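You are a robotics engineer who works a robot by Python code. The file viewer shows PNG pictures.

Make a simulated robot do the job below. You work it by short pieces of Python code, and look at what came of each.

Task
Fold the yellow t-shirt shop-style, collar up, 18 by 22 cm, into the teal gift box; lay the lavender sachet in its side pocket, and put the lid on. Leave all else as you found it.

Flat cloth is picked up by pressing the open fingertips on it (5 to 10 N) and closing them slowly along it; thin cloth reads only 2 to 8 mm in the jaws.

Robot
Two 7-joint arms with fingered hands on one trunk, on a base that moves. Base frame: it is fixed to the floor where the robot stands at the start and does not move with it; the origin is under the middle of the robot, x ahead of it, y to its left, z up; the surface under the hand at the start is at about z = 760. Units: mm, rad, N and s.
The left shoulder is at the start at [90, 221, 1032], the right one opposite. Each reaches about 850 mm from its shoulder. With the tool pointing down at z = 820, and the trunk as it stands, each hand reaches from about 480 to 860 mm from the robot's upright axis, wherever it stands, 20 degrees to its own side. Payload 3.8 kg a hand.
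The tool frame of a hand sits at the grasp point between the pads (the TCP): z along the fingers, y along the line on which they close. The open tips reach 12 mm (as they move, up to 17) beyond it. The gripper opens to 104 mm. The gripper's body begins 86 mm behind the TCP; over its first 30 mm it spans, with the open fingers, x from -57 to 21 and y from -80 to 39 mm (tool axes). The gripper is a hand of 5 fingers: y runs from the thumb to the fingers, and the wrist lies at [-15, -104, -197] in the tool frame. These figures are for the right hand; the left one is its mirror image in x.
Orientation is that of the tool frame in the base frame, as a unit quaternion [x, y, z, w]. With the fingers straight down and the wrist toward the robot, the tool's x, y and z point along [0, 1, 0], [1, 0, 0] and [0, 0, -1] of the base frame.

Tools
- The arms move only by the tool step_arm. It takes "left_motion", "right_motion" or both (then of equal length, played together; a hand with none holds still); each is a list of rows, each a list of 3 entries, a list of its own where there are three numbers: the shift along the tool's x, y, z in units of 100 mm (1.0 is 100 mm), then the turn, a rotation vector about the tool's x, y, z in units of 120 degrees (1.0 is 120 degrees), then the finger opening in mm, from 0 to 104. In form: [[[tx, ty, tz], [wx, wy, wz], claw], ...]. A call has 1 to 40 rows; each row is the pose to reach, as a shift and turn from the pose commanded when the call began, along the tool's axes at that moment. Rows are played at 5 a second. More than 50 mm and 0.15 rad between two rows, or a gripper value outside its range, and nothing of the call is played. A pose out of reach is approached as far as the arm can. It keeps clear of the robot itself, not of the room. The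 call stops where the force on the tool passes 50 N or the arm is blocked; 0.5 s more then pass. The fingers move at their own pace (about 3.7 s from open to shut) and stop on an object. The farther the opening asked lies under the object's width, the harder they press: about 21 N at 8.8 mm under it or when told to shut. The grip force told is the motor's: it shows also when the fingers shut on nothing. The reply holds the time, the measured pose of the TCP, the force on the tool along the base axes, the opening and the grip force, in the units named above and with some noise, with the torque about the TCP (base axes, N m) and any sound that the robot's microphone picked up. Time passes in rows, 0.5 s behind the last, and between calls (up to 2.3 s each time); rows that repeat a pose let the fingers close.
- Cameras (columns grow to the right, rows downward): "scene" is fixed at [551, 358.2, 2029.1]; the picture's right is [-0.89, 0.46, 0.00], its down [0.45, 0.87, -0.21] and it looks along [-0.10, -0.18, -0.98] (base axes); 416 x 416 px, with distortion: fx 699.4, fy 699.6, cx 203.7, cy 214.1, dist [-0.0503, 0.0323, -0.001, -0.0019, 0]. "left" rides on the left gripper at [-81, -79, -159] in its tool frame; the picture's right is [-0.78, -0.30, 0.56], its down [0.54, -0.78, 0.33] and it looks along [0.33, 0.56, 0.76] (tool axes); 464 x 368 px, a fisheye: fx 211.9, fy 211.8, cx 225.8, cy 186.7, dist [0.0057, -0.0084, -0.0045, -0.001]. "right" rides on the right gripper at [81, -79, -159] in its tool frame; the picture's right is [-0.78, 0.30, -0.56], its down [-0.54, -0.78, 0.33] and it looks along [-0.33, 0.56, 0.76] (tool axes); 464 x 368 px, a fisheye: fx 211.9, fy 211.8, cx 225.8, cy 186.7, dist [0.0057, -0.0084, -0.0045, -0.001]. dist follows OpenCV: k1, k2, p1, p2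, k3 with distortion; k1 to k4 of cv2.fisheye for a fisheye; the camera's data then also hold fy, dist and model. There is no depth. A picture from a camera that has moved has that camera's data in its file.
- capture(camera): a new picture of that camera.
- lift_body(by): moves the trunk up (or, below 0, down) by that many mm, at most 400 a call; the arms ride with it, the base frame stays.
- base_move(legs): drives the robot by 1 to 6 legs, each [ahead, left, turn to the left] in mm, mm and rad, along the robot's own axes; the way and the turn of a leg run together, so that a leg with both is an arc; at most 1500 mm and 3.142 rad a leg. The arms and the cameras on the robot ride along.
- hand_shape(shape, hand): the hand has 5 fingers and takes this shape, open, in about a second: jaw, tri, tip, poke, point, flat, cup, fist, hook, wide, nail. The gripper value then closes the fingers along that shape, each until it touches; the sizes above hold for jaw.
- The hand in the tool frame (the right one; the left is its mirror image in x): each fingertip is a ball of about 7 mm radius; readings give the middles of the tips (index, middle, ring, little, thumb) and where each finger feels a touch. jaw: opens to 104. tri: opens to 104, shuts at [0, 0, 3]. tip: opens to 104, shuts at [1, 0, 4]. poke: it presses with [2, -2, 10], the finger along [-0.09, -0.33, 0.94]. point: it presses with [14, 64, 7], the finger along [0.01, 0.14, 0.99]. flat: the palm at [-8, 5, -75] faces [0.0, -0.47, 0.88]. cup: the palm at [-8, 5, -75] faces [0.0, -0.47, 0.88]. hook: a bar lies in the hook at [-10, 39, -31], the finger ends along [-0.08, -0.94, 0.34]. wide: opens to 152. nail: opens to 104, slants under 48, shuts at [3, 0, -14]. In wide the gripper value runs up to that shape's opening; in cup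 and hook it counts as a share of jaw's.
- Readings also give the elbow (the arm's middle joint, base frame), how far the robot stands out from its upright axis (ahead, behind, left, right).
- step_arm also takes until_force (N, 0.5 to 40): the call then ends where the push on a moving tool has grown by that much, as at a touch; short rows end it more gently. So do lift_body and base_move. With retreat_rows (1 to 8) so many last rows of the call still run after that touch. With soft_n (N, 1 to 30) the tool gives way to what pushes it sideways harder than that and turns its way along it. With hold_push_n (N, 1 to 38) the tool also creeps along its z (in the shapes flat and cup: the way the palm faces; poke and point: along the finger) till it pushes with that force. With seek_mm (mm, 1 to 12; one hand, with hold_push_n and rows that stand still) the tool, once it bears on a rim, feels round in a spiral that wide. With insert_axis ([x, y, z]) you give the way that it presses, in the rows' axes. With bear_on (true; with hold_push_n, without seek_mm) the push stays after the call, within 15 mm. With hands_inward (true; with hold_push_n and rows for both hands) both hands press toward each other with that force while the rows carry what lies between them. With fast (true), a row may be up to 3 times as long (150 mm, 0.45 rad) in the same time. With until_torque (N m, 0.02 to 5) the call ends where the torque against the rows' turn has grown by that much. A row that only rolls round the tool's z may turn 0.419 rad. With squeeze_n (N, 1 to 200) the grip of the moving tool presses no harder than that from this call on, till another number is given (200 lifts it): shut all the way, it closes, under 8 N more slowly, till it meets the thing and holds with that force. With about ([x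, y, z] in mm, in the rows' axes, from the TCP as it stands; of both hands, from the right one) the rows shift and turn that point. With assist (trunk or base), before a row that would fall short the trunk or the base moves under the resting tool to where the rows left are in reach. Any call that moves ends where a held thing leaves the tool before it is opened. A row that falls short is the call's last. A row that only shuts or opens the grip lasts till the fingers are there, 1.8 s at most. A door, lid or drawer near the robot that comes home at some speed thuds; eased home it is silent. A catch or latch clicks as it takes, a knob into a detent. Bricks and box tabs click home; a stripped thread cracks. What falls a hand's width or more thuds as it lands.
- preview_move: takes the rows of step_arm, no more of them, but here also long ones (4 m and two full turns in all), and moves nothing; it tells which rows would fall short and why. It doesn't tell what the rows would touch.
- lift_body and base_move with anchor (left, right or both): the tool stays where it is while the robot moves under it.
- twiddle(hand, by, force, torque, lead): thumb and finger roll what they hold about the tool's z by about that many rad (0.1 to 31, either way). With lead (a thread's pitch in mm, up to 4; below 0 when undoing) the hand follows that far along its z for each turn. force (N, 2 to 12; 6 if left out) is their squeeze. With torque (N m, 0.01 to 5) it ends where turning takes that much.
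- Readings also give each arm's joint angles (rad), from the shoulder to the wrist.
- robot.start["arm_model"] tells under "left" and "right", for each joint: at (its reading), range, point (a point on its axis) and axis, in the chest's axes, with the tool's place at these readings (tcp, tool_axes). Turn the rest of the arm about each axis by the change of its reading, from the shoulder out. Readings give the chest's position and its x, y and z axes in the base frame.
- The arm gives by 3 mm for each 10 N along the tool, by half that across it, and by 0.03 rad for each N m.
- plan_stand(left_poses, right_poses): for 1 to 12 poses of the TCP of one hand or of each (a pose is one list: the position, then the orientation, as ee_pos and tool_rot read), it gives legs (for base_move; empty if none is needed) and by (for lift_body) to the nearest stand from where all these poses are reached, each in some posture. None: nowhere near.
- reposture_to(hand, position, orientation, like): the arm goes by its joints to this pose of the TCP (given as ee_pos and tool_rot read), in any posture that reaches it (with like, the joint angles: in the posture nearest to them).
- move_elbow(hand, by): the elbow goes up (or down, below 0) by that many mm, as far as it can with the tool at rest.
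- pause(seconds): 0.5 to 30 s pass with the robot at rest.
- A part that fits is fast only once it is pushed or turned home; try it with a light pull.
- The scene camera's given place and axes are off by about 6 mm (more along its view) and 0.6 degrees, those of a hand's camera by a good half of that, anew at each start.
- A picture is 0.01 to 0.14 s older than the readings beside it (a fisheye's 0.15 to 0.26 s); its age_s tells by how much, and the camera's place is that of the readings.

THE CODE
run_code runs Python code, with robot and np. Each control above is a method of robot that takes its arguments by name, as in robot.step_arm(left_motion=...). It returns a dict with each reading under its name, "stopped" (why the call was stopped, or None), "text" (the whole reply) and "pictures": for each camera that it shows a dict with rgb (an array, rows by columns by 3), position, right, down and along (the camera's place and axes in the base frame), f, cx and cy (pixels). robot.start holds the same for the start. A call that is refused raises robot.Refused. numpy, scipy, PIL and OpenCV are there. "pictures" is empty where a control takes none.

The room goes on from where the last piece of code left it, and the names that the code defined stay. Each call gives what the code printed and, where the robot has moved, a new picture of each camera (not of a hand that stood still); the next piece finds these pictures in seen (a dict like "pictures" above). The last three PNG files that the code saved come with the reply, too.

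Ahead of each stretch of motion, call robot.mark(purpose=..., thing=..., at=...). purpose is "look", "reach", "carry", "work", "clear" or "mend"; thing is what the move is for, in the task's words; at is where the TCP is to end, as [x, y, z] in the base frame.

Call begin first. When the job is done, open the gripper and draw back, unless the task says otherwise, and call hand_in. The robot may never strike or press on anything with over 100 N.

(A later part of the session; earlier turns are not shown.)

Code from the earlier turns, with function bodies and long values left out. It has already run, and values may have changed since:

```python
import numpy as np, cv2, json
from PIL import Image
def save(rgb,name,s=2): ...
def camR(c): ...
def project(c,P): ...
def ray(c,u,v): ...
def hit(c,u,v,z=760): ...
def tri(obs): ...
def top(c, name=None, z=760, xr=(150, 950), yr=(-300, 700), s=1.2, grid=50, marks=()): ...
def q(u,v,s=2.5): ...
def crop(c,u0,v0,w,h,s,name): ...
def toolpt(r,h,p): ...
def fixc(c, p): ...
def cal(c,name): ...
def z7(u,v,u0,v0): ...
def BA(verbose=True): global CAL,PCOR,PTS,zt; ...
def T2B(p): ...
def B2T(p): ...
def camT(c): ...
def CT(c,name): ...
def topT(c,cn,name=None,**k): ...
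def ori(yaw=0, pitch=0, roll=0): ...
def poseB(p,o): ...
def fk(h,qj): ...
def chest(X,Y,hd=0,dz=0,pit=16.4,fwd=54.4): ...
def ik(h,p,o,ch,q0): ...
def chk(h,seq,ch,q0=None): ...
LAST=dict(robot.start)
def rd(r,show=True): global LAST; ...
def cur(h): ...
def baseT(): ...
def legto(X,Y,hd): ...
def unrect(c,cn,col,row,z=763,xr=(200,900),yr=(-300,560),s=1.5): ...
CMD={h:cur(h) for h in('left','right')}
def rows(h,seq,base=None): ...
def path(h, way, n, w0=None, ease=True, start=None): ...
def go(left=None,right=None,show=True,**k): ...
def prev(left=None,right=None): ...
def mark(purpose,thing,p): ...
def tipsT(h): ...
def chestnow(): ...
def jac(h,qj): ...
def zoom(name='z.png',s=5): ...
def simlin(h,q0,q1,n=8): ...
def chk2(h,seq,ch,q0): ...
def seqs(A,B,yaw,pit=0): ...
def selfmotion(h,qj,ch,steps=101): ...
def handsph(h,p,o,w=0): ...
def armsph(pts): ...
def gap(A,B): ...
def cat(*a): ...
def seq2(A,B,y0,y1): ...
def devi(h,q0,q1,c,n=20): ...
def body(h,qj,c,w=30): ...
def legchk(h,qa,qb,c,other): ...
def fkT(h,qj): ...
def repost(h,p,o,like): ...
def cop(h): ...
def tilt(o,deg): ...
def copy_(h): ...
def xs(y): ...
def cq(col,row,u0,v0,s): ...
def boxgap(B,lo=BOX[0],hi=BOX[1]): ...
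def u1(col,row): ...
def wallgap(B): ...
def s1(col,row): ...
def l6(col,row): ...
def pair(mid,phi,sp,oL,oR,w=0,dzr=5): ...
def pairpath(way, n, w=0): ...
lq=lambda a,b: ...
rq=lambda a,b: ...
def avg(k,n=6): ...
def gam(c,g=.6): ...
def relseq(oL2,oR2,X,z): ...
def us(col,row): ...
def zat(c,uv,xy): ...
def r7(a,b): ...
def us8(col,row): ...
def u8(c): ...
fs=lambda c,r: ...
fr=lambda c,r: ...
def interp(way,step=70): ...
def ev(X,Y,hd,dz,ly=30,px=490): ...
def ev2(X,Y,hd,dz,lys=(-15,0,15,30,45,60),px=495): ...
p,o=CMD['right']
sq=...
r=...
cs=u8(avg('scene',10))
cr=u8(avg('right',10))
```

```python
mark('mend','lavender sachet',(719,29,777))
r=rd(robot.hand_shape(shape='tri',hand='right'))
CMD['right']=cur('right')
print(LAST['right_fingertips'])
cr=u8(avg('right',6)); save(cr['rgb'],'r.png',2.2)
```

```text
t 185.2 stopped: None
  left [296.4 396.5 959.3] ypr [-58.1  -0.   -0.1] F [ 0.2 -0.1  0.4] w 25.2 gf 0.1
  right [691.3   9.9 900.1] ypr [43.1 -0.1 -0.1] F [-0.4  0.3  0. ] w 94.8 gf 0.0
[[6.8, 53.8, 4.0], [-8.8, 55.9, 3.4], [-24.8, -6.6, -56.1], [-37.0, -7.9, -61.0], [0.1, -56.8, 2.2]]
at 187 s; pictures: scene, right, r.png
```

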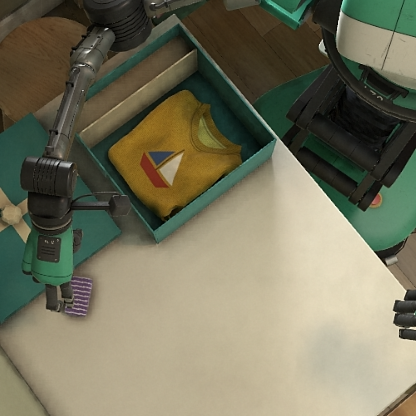

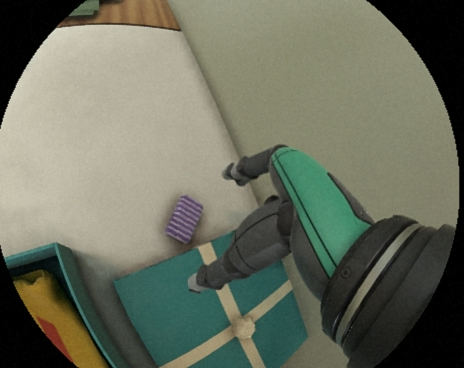

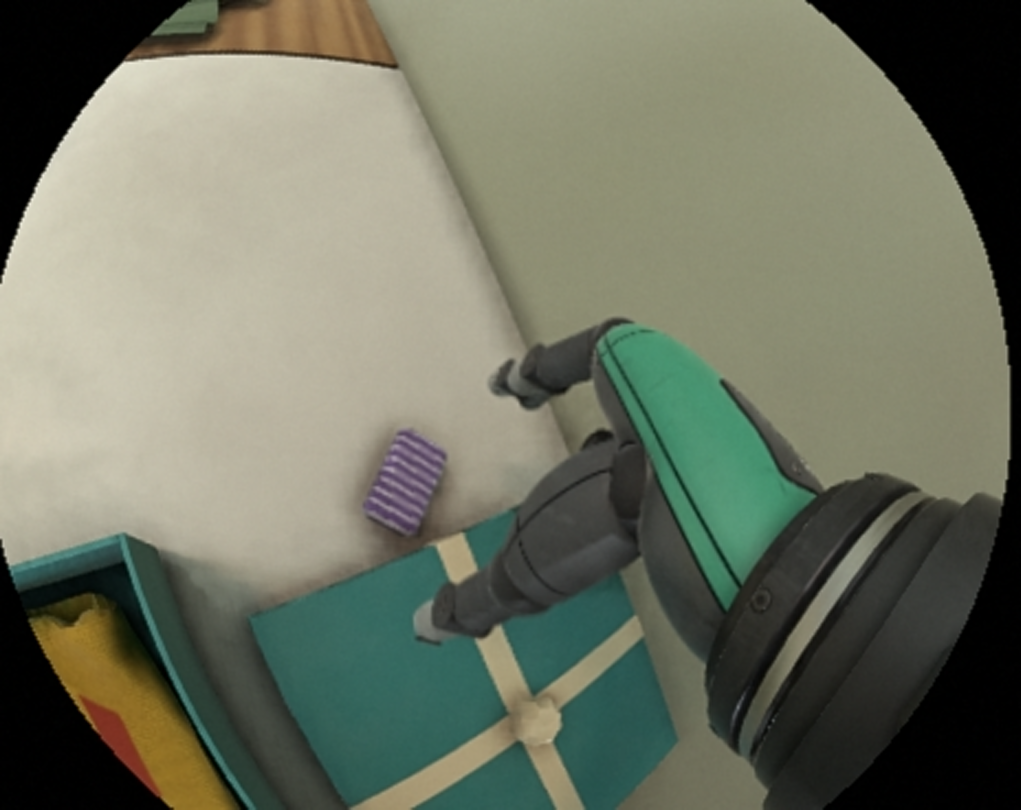

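```python
cs=u8(avg('scene',10)); cr=u8(avg('right',10)); crA=cr; csA=cs
topT(cr,'right','r_top.png',z=781,xr=(660,800),yr=(-50,90),s=6,grid=10)
topT(cr,'right','r_top2.png',z=788,xr=(570,890),yr=(-320,20),s=3,grid=20)
print(CT(cr,'right')['position'], cr.get('age_s'))
r=rd(robot.capture(camera='right')); print(LAST['right_fingertips'])
```

```text
[ 582.56708349   14.74974391 1059.55607234] 0.187
t None stopped: None
[[6.8, 53.8, 4.0], [-8.8, 55.9, 3.4], [-24.8, -6.6, -56.1], [-37.0, -7.9, -61.0], [0.1, -56.8, 2.2]]
at 196 s; pictures: r_top.png, r_top2.png
```

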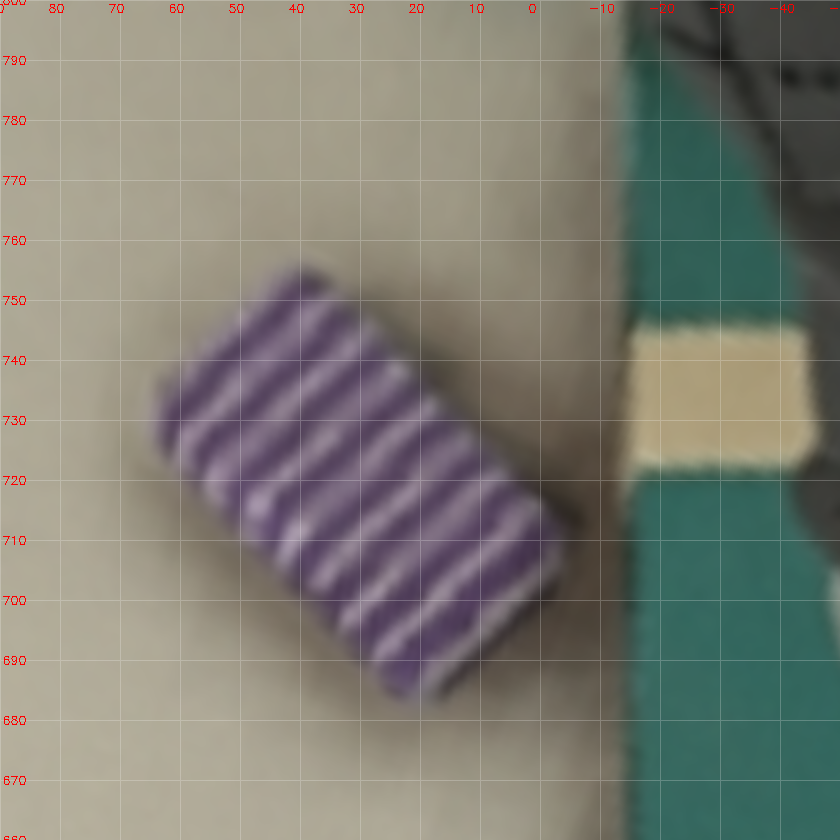

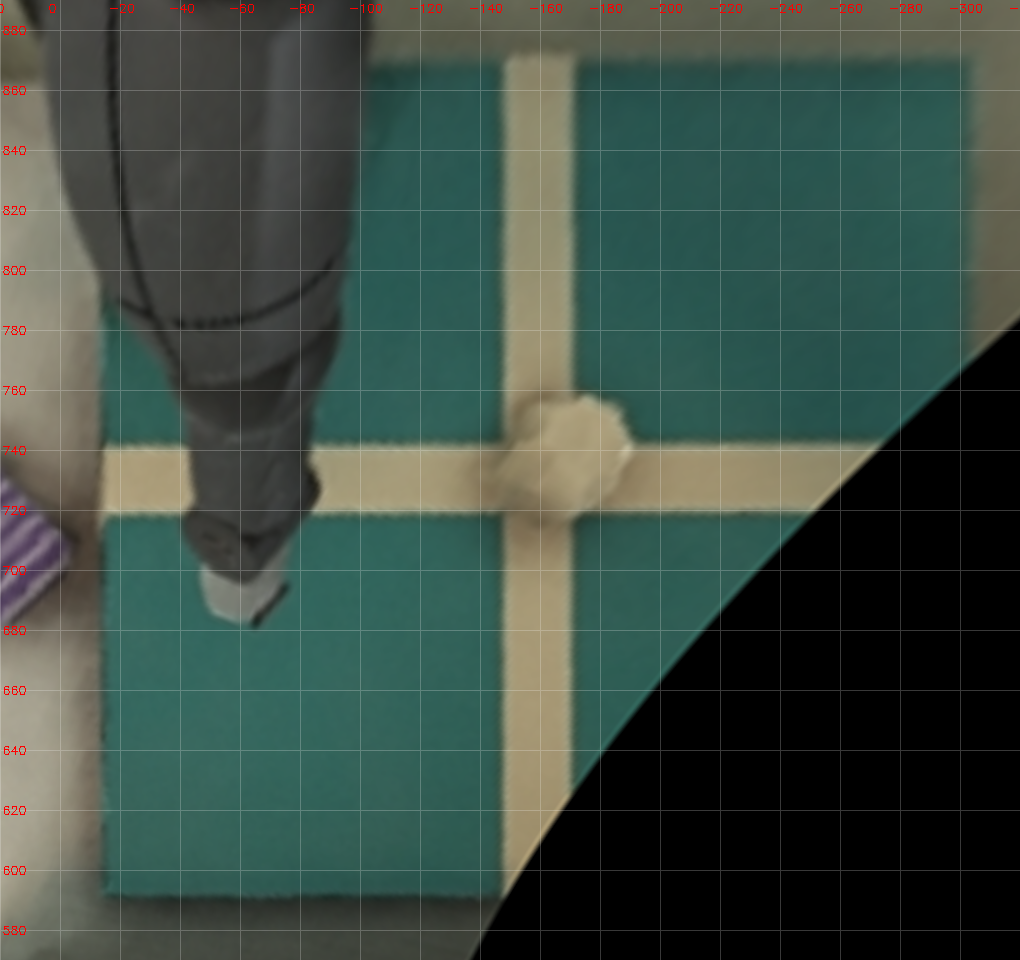

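```python
o=ori(42.5)
sq=path('right',[((716,28,855),o,86),((722.5,33,803),o,82)],8,w0=95)
r=prev(right=sq)
if 'every row is in reach' in r['text']:
    mark('mend','lavender sachet',(722.5,33,776))
    r=go(right=sq)
    cr=u8(avg('right',8))
    topT(cr,'right','r_top.png',z=781,xr=(660,800),yr=(-50,90),s=6,grid=10)
    crop(cr,150,150,130,150,7,'rc.png')
    print(tipsT('right').round(1),LAST['right_fingertips'],CT(cr,'right')['position'])
```

```text
every row is in reach
right fingertips at the last pose, as now bent (base frame): [[732.0, 216.0, 799.0], [747.0, 206.0, 799.0], [720.0, 144.0, 859.0], [729.0, 136.0, 865.0], [669.0, 118.0, 801.0]]
t 200.6 stopped: None
  left [296.4 396.5 959.3] ypr [-58.1  -0.   -0.1] F [0.4 0.  0.5] w 25.2 gf 0.0
  right [723.   32.5 803. ] ypr [42.6  0.3 -0. ] F [-0.1  0.2  0.1] w 81.5 gf 0.2
  > right joints allow a turn about the tool's z of: [1.92, -0.698]
[[752.9  71.6 799.9]
 [763.9  57.9 799.4]
 [734.7   9.6 859.1]
 [742.   -0.3 864. ]
 [687.   -0.6 799.7]] [[8.6, 48.5, 3.3], [-8.9, 47.3, 3.8], [-24.8, -6.6, -56.1], [-37.0, -7.9, -61.0], [0.0, -48.9, 3.1]] [613.87175994  37.01439639 962.04463451]
at 201 s; pictures: scene, right, r_top.png, rc.png
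```

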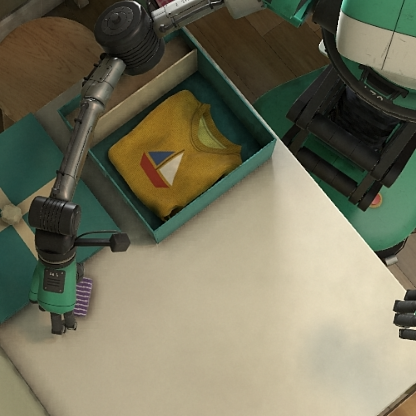

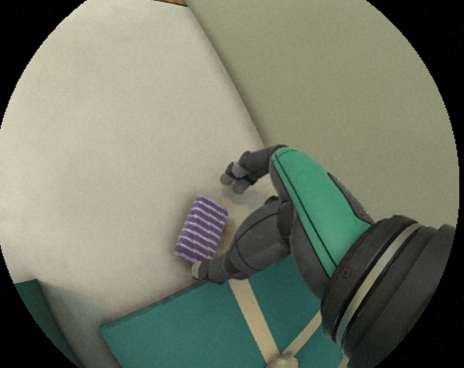

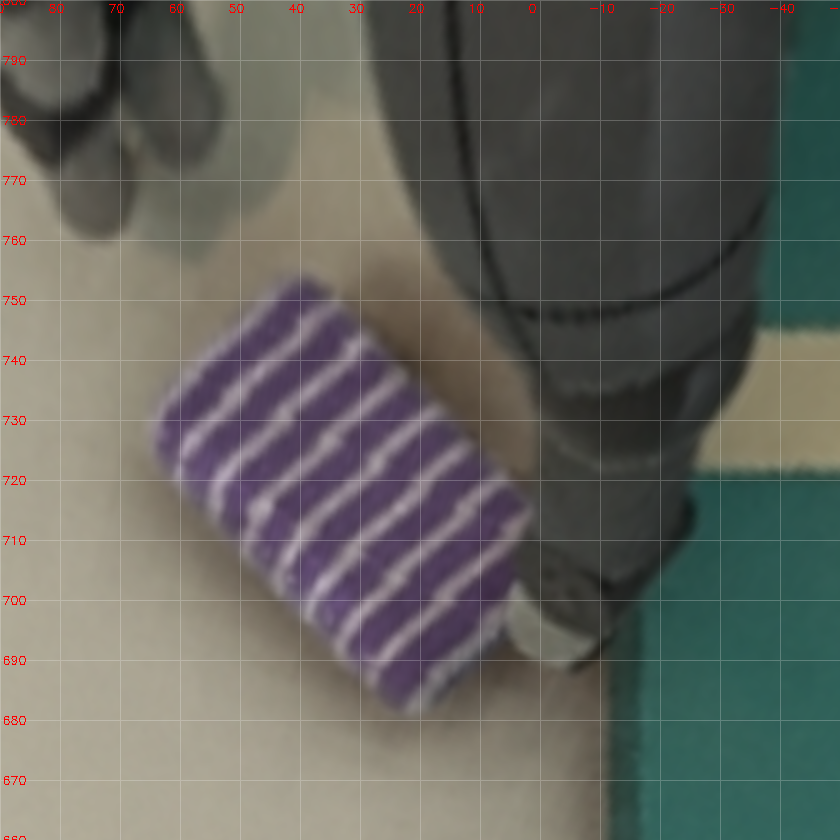

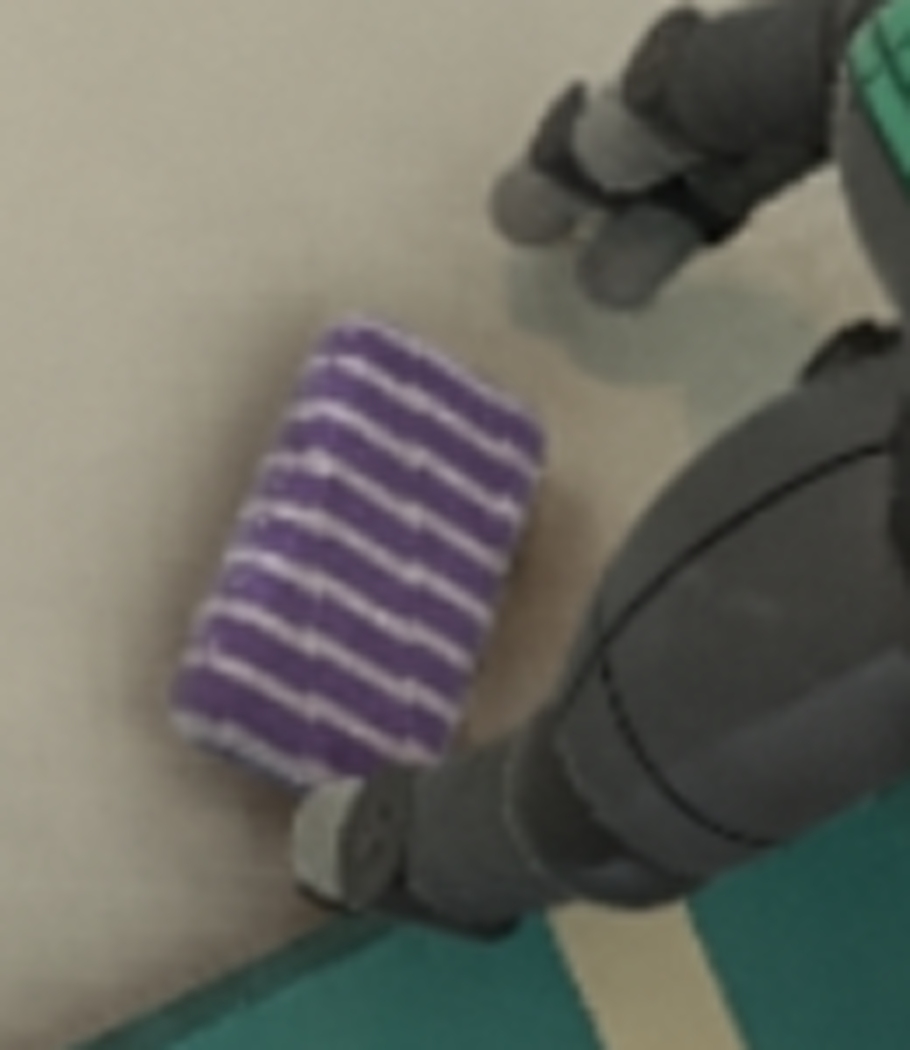

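```python
o=ori(42.5,0,0)
sq=[((722.5,33,z),o,82) for z in (796,789,783,779,776,773)]
r=go(right=sq,until_force=2.5)
print(tipsT('right').round(1),r.get('right_touch'))
p,o2=CMD['right']
if p[2]<779.5:
    r=go(right=[(p,o2,40)]*2,squeeze_n=6,hold_push_n=3)
    print(LAST['right_fingertips'],r.get('right_touch'))
cr=u8(avg('right',4)); crop(cr,150,150,130,150,7,'rc.png')
```

```text
t 202.7 stopped: stopped in row 6 (right hand): the force on the tool changed by as much as was asked; the commanded pose now lies on the row's line, as far along as the tool got
  left [296.3 396.7 959.2] ypr [-58.1  -0.   -0.1] F [ 0.4 -0.1 -0.1] w 25.2 gf 0.1
  right [723.5  32.5 778. ] ypr [42.6  0.4 -0. ] F [-0.1  0.3  0.7] w 81.5 gf 0.1
  > right joints allow a turn about the tool's z of: [1.92, -0.698]
  > stopped in row 6 (right hand): the force on the tool changed by as much as was asked; the commanded pose now lies on the row's line, as far along as the tool got
[[753.4  71.6 775. ]
 [764.4  57.9 774.5]
 [735.2   9.5 834.1]
 [742.4  -0.4 838.9]
 [687.5  -0.6 774.6]] [None, [-12.7, 48.7, 11.6], None, None, None]
t 204.4 stopped: None
  left [296.1 396.6 959.2] ypr [-58.1  -0.   -0.1] F [ 0.5 -0.2  0.1] w 25.2 gf 0.1
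  right [723.8  32.6 777.6] ypr [42.6  0.5 -0.1] F [-0.1 -0.2  3.2] w 65.8 gf 5.4
  > right joints allow a turn about the tool's z of: [1.92, -0.698]
[[8.9, 40.2, 3.7], [-8.7, 40.9, 3.6], [-25.0, -6.8, -62.7], [-36.5, -7.7, -68.4], [0.1, -40.0, 2.6]] [[8.4, 35.1, 3.8], [-10.4, 38.2, 7.2], None, None, [-0.3, -34.5, 3.4]]
at 204 s; pictures: scene, right, rc.png
```

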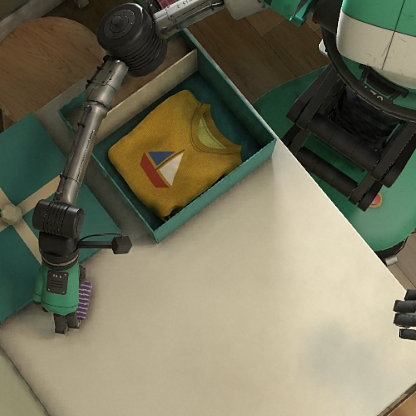

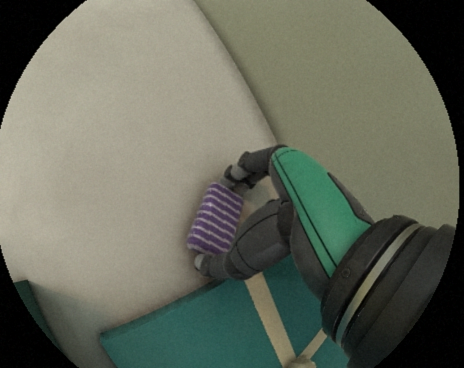

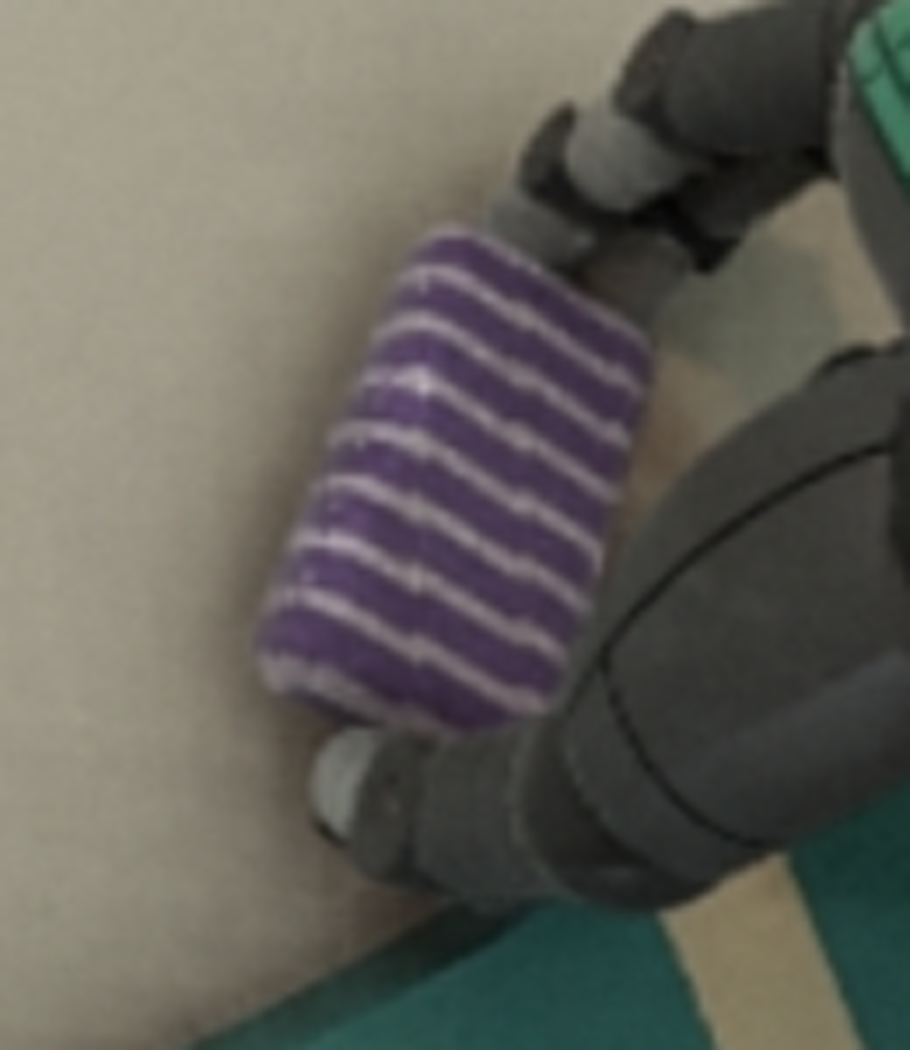

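```python
p,o2=CMD['right']
c0=u8(avg('right',2))
mark('carry','lavender sachet',(500,-215,838))
r=go(right=[(p+[0,0,6],o2,40),(p+[0,1,14],o2,40),(p+[0,2,24],o2,40)])
print(LAST['right_fingertips'],r.get('right_touch'))
c1=u8(avg('right',2))
a=crop(c0,175,170,80,100,6,None); b=crop(c1,175,170,80,100,6,None)
Image.fromarray(np.hstack([a,b])).save('rc.png')
```

```text
t 205.5 stopped: None
  left [296.4 396.5 959.3] ypr [-58.1  -0.   -0.1] F [ 0.2  0.1 -0.1] w 25.2 gf 0.1
  right [723.   34.1 799.7] ypr [42.6  0.3 -0. ] F [ 0.2 -0.2 -0.3] w 65.8 gf 6.1
  > right joints allow a turn about the tool's z of: [1.92, -0.698]
[[8.9, 40.2, 3.7], [-8.7, 40.9, 3.6], [-25.6, -3.9, -65.9], [-36.8, -6.4, -71.4], [0.1, -40.0, 2.6]] [[7.9, 35.2, 3.7], [-9.8, 34.8, 4.1], None, None, [0.3, -35.6, 3.5]]
at 206 s; pictures: scene, right, rc.png
```

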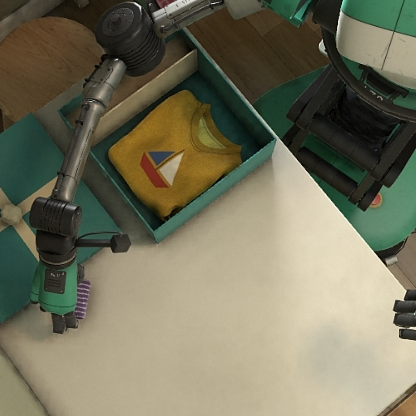

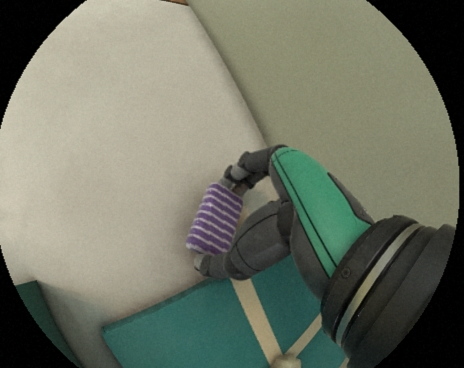

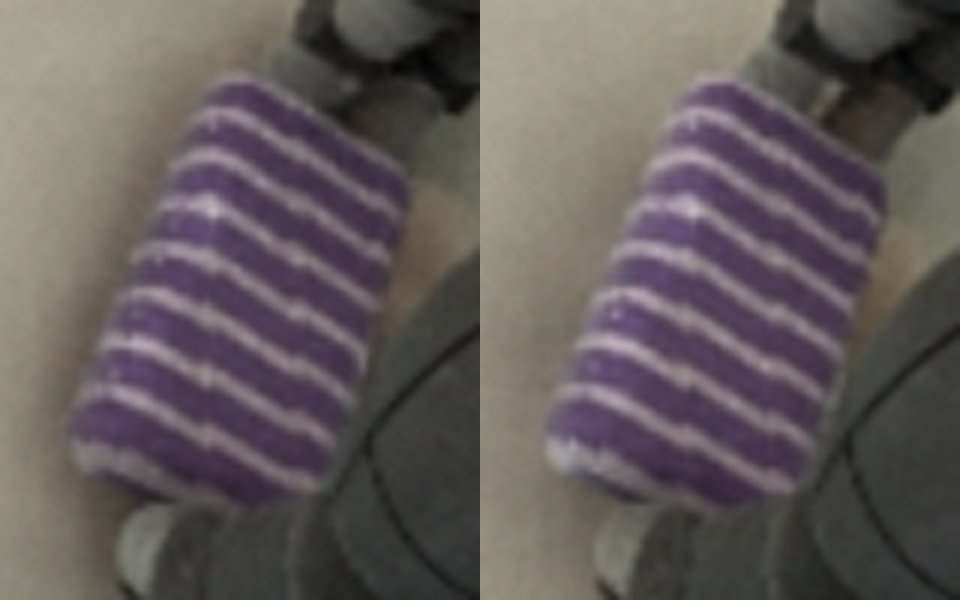

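```python
def shift(a,b,roi=(192,190,238,246)):
    g=lambda c: cv2.GaussianBlur(cv2.resize(np.asarray(c['rgb']).astype(np.float32).mean(2)[roi[1]:roi[3],roi[0]:roi[2]],None,fx=4,fy=4,interpolation=cv2.INTER_CUBIC),(0,0),2)
    A,B=g(a),g(b); M=np.eye(2,3,dtype=np.float32)
    mask=np.zeros(A.shape,np.uint8); cv2.fillPoly(mask,[((np.array([[213,188],[237,201],[224,244],[194,240]])-roi[:2])*4).astype(np.int32)],255)
    cc,M=cv2.findTransformECC(A,B,M,cv2.MOTION_TRANSLATION,(3,200,1e-6),mask,1)
    return (M[:,2]/4).round(2),round(cc,3)
print(shift(c0,c1))
r=rd(robot.pause(seconds=1.0)); c2=u8(avg('right',2))
print(shift(c0,c2),LAST['right_fingertips'],r.get('right_touch'))
```

```text
(array([-0.28,  0.19], dtype=float32), 0.992)
t 206.5 stopped: None
  left [296.4 396.5 959.3] ypr [-58.1  -0.   -0.1] F [ 0.4  0.  -0.1] w 25.2 gf 0.1
  right [723.   34.6 799.6] ypr [42.6  0.3 -0. ] F [-0.2 -0.1 -0.4] w 65.8 gf 6.2
(array([-0.28,  0.19], dtype=float32), 0.992) [[8.9, 40.2, 3.7], [-8.7, 40.9, 3.6], [-25.6, -3.9, -65.9], [-36.8, -6.4, -71.4], [0.1, -40.0, 2.6]] [[7.5, 34.7, 3.3], [-9.6, 35.0, 4.3], None, None, [0.5, -35.2, 2.7]]
at 207 s; pictures: scene
```

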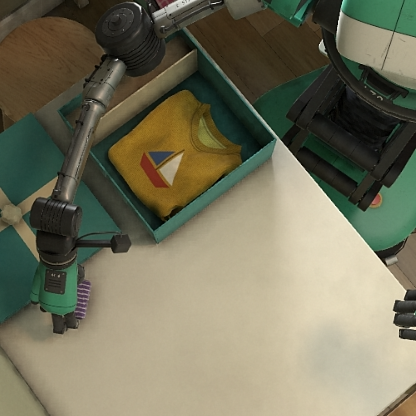

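```python
sq=path('right',[((708,15,855),ori(39),40),((610,-105,903),ori(20),40),((502,-213,897),ori(1),40)],24,w0=40)
r=prev(right=sq)
if 'every row is in reach' in r['text']:
    mark('carry','lavender sachet',(500,-215,838))
    r=go(right=sq)
    print(LAST['right_fingertips'], LAST['right_joint angles'],r.get('right_touch'))
    cs=u8(avg('scene',3)); cr=u8(avg('right',4)); print(shift(c0,cr))
    topT(cr,'right','r_top.png',z=862,xr=(400,600),yr=(-290,-90),s=5,grid=10)
    save(cr['rgb'],'r.png',2.2)
    crop(cs,30,0,190,170,5.5,'sc.png')
```

```text
every row is in reach
right fingertips at the last pose, as now bent (base frame): [[569.0, -99.0, 893.0], [573.0, -117.0, 893.0], [532.0, -141.0, 963.0], [533.0, -153.0, 968.0], [492.0, -124.0, 894.0]]
t 211.8 stopped: None
  left [296.3 396.5 959.3] ypr [-58.1  -0.   -0.1] F [0.1 0.3 0.4] w 25.2 gf 0.1
  right [ 501.1 -212.1  897.5] ypr [ 1.  -0.2 -0.3] F [ 0.2  0.3 -0.4] w 65.8 gf 5.9
  > right joints allow a turn about the tool's z of: [0.873, -2.443]
[[8.9, 40.2, 3.7], [-8.7, 40.9, 3.6], [-25.6, -3.9, -65.9], [-36.8, -6.4, -71.4], [0.6, -40.8, 2.8]] [1.316, 1.916, -0.888, 2.349, 1.333, -1.119, 0.869] [[9.4, 34.8, 3.6], [-8.6, 35.0, 4.0], None, None, [0.9, -34.8, 3.3]]
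(array([-0.79, -0.  ], dtype=float32), 0.962)
at 212 s; pictures: scene, right, r_top.png, r.png, sc.png
```

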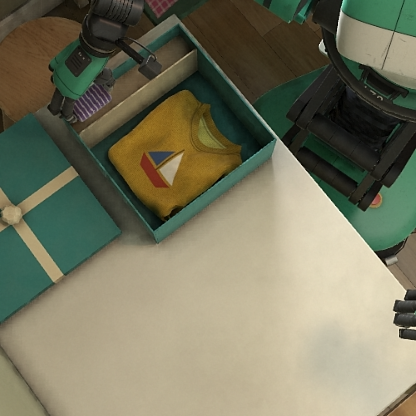

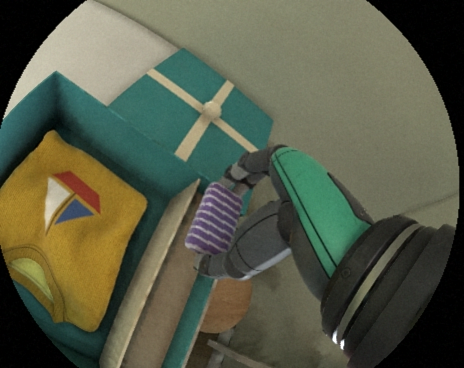

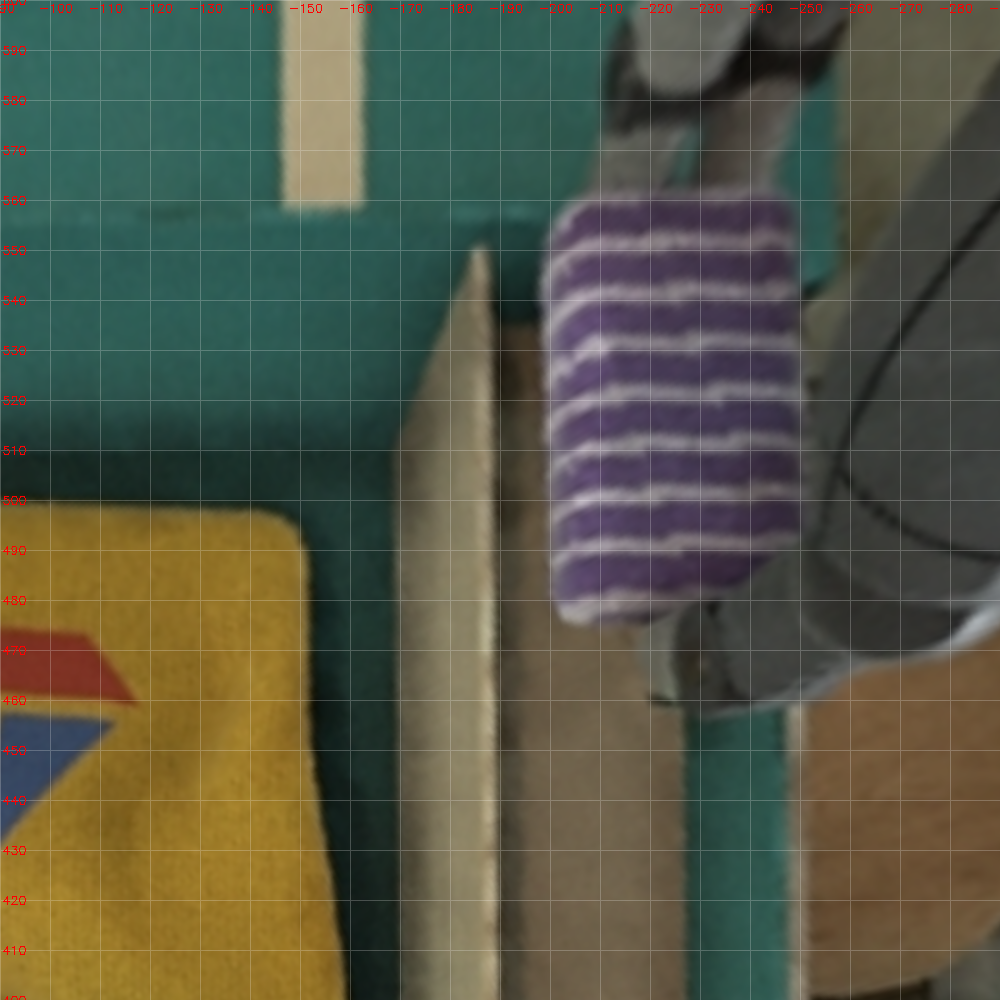

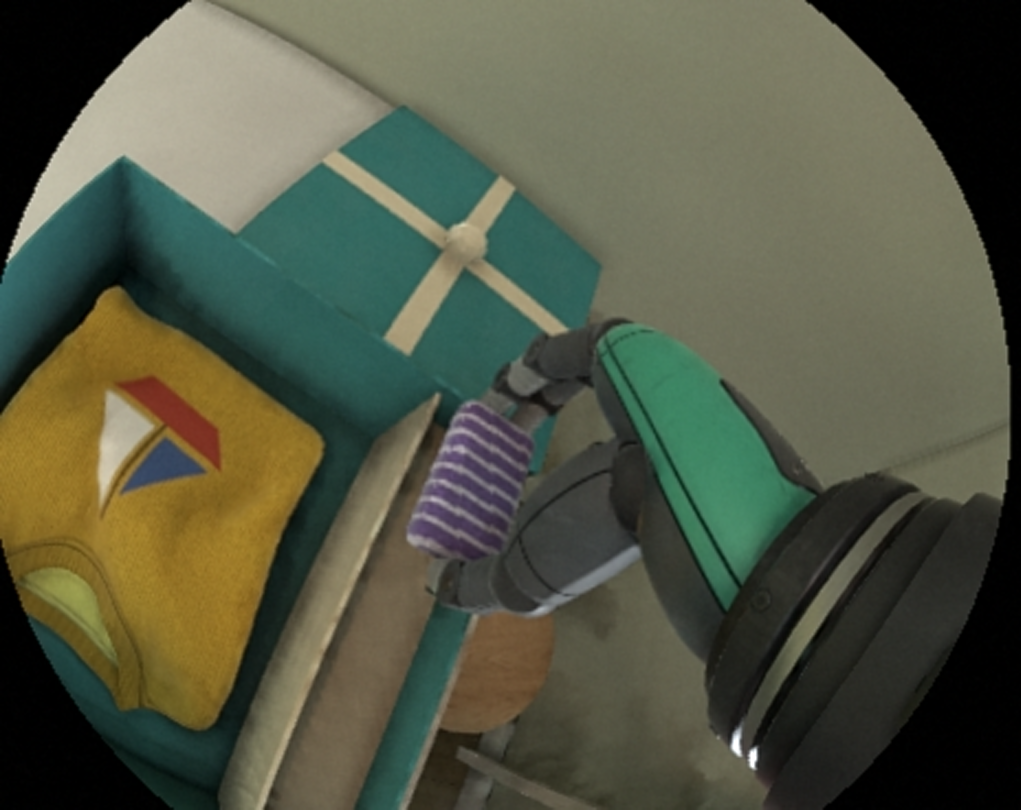

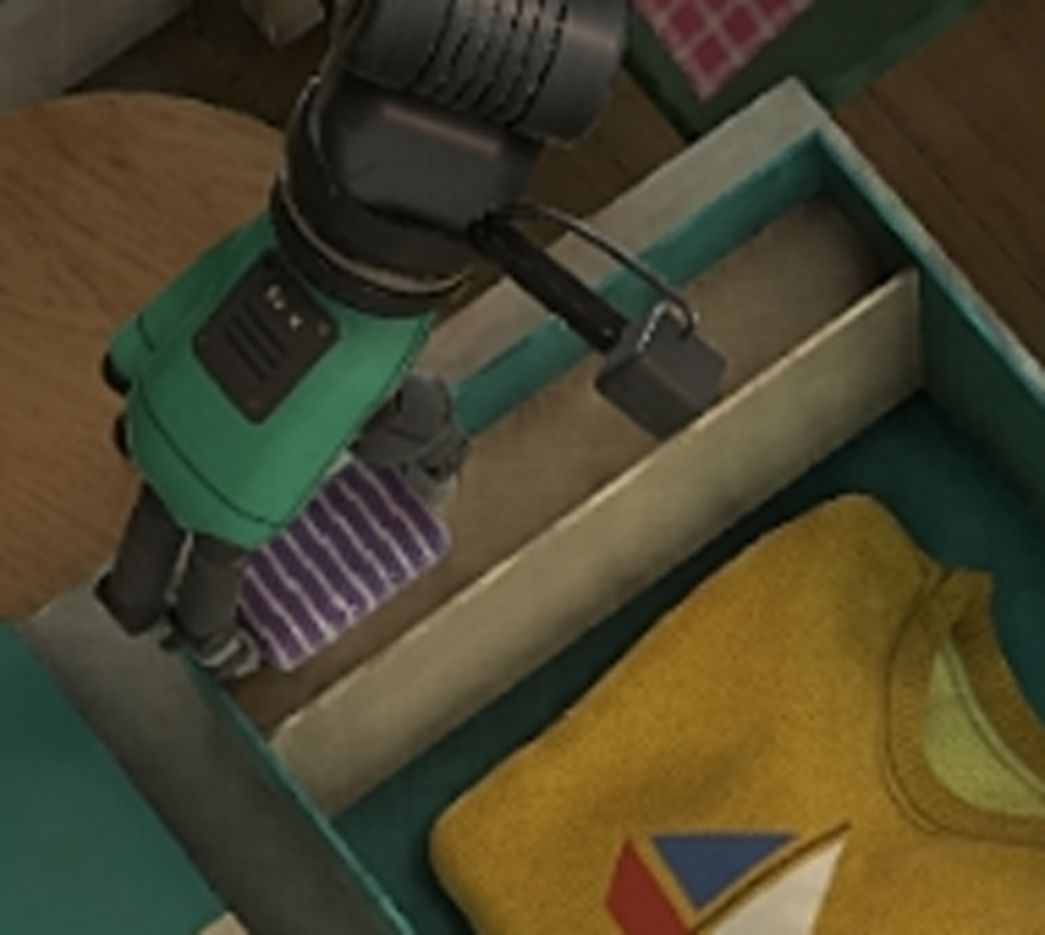

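```python
crB=cr; csB=cs
o=ori(0.7)
sq=path('right',[((478,-217.5,889),o,40),((472,-218.5,872),o,40)],5,w0=40)
sq2=[((472,-218.5,z),o,40) for z in (864,857,851,846,842,839,836,833)]
r=prev(right=sq+sq2)
if 'every row is in reach' in r['text']:
    mark('carry','lavender sachet',(472,-218.5,840))
    r=go(right=sq)
    if r['stopped'] is None:
        r=go(right=sq2,until_force=2.0)
    print(LAST['right_fingertips'], LAST['right_joint angles'],r.get('right_touch'))
    cs=u8(avg('scene',3)); cr=u8(avg('right',4)); print(shift(c0,cr))
    topT(cr,'right','r_top.png',z=845,xr=(380,580),yr=(-290,-90),s=5,grid=10)
    save(cr['rgb'],'r.png',2.2)
    crop(cs,30,0,190,170,5.5,'sc.png')
```

```text
every row is in reach
right fingertips at the last pose, as now bent (base frame): [[540.0, -111.0, 829.0], [545.0, -128.0, 829.0], [504.0, -152.0, 899.0], [504.0, -164.0, 904.0], [462.0, -134.0, 830.0]]
t 213.3 stopped: None
  left [296.3 396.5 959.3] ypr [-58.1  -0.   -0.1] F [0.3 0.4 0.5] w 25.2 gf 0.0
  right [ 470.2 -217.2  872.5] ypr [ 0.6 -0.3 -0.4] F [-0.2  0.1 -0.3] w 65.8 gf 5.6
  > right joints allow a turn about the tool's z of: [1.047, -2.618]
t 215.4 stopped: stopped in row 7 (right hand): the force on the tool changed by as much as was asked; the commanded pose now lies on the row's line, as far along as the tool got
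  left [296.3 396.6 959.3] ypr [-58.1  -0.   -0.1] F [0.3 0.6 0.1] w 25.2 gf 0.0
  right [ 471.3 -217.5  844. ] ypr [ 0.6 -0.2 -0.5] F [0.  0.1 0.3] w 66.1 gf 6.0
  > right joints allow a turn about the tool's z of: [1.047, -2.793]
  > stopped in row 7 (right hand): the force on the tool changed by as much as was asked; the commanded pose now lies on the row's line, as far along as the tool got
[[8.9, 40.2, 3.7], [-8.7, 40.9, 3.6], [-25.6, -3.9, -65.9], [-36.8, -6.4, -71.4], [-0.3, -41.2, 3.2]] [1.271, 2.039, -1.059, 2.47, 1.175, -0.942, 0.983] [[8.3, 35.2, 4.0], [-9.1, 35.3, 4.3], None, None, [-0.3, -34.7, 3.6]]
(array([18.27, 10.32], dtype=float32), 0.415)
at 215 s; pictures: scene, right, r_top.png, r.png, sc.png
```

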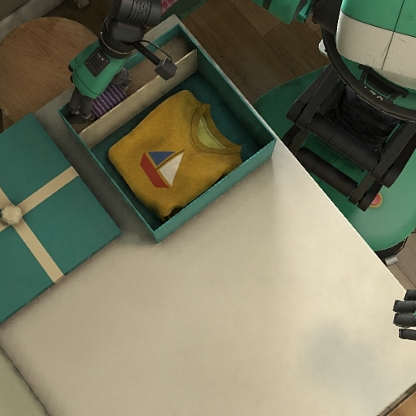

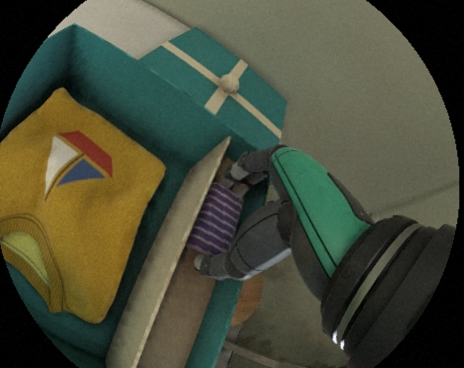

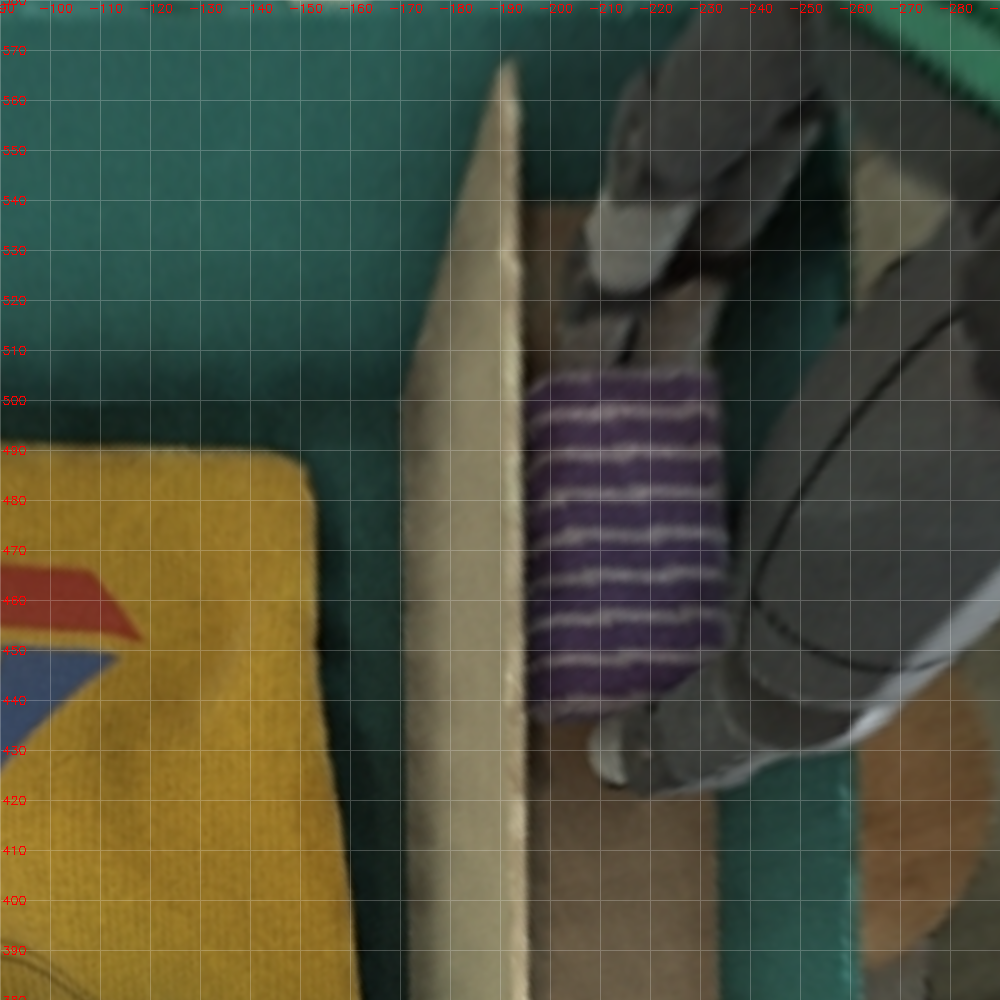

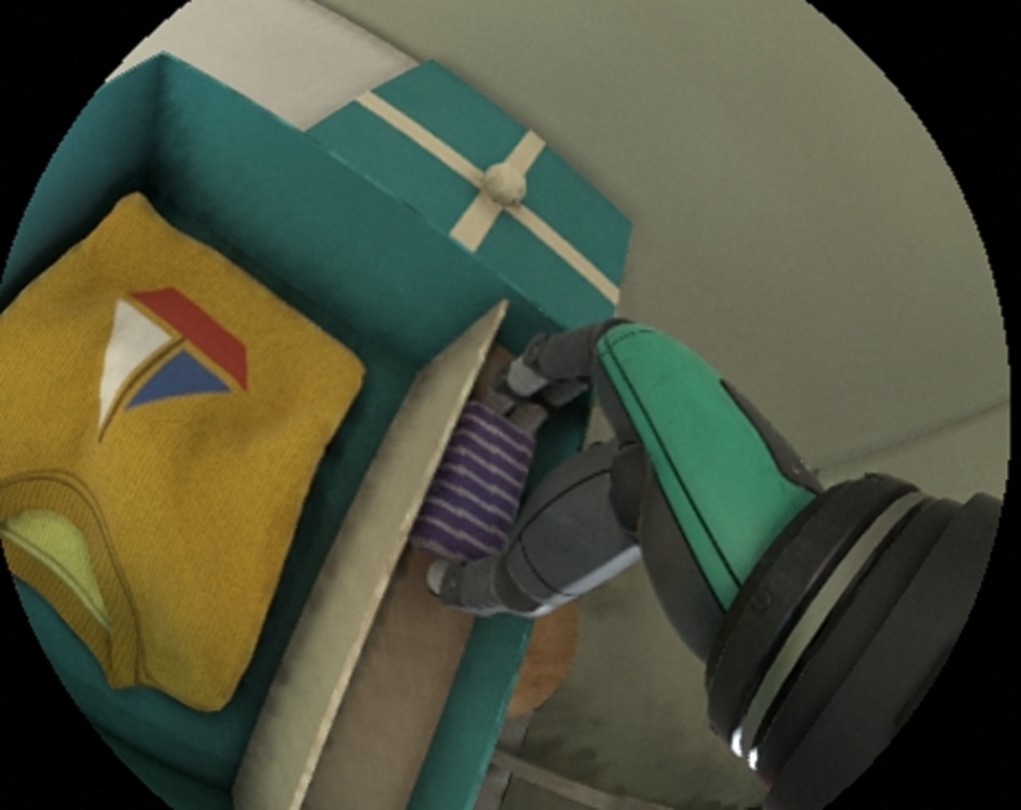

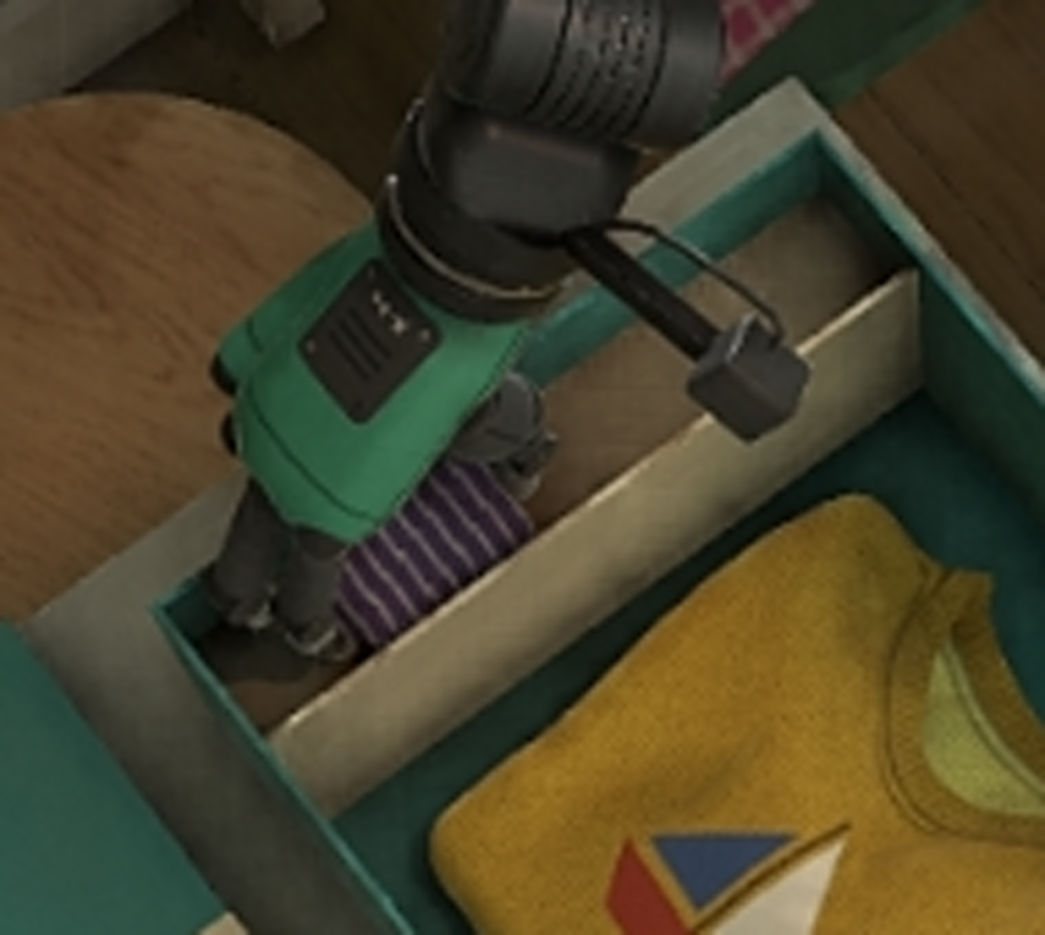

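```python
crC=u8(avg('right',8))
a=crop(crA,222,305,44,44,11,None); b=crop(crB,190,88,44,44,11,None); c=crop(crC,208,62,44,44,11,None)
Image.fromarray(np.hstack([a,b,c])).save('knob.png')
for nm,c_ in (('A',crA),('B',crB),('C',crC)): print(nm,CT(c_,'right')['position'].round(1))
topT(crB,'right','rB.png',z=788,xr=(640,900),yr=(-320,20),s=3,grid=20)
topT(crC,'right','rC.png',z=872,xr=(260,580),yr=(-270,60),s=3,grid=20)
```

```text
A [ 582.6   14.7 1059.6]
B [ 422.7 -135.  1056.9]
C [ 393.6 -139.7 1003.5]
at 215 s; pictures: knob.png, rB.png, rC.png
```

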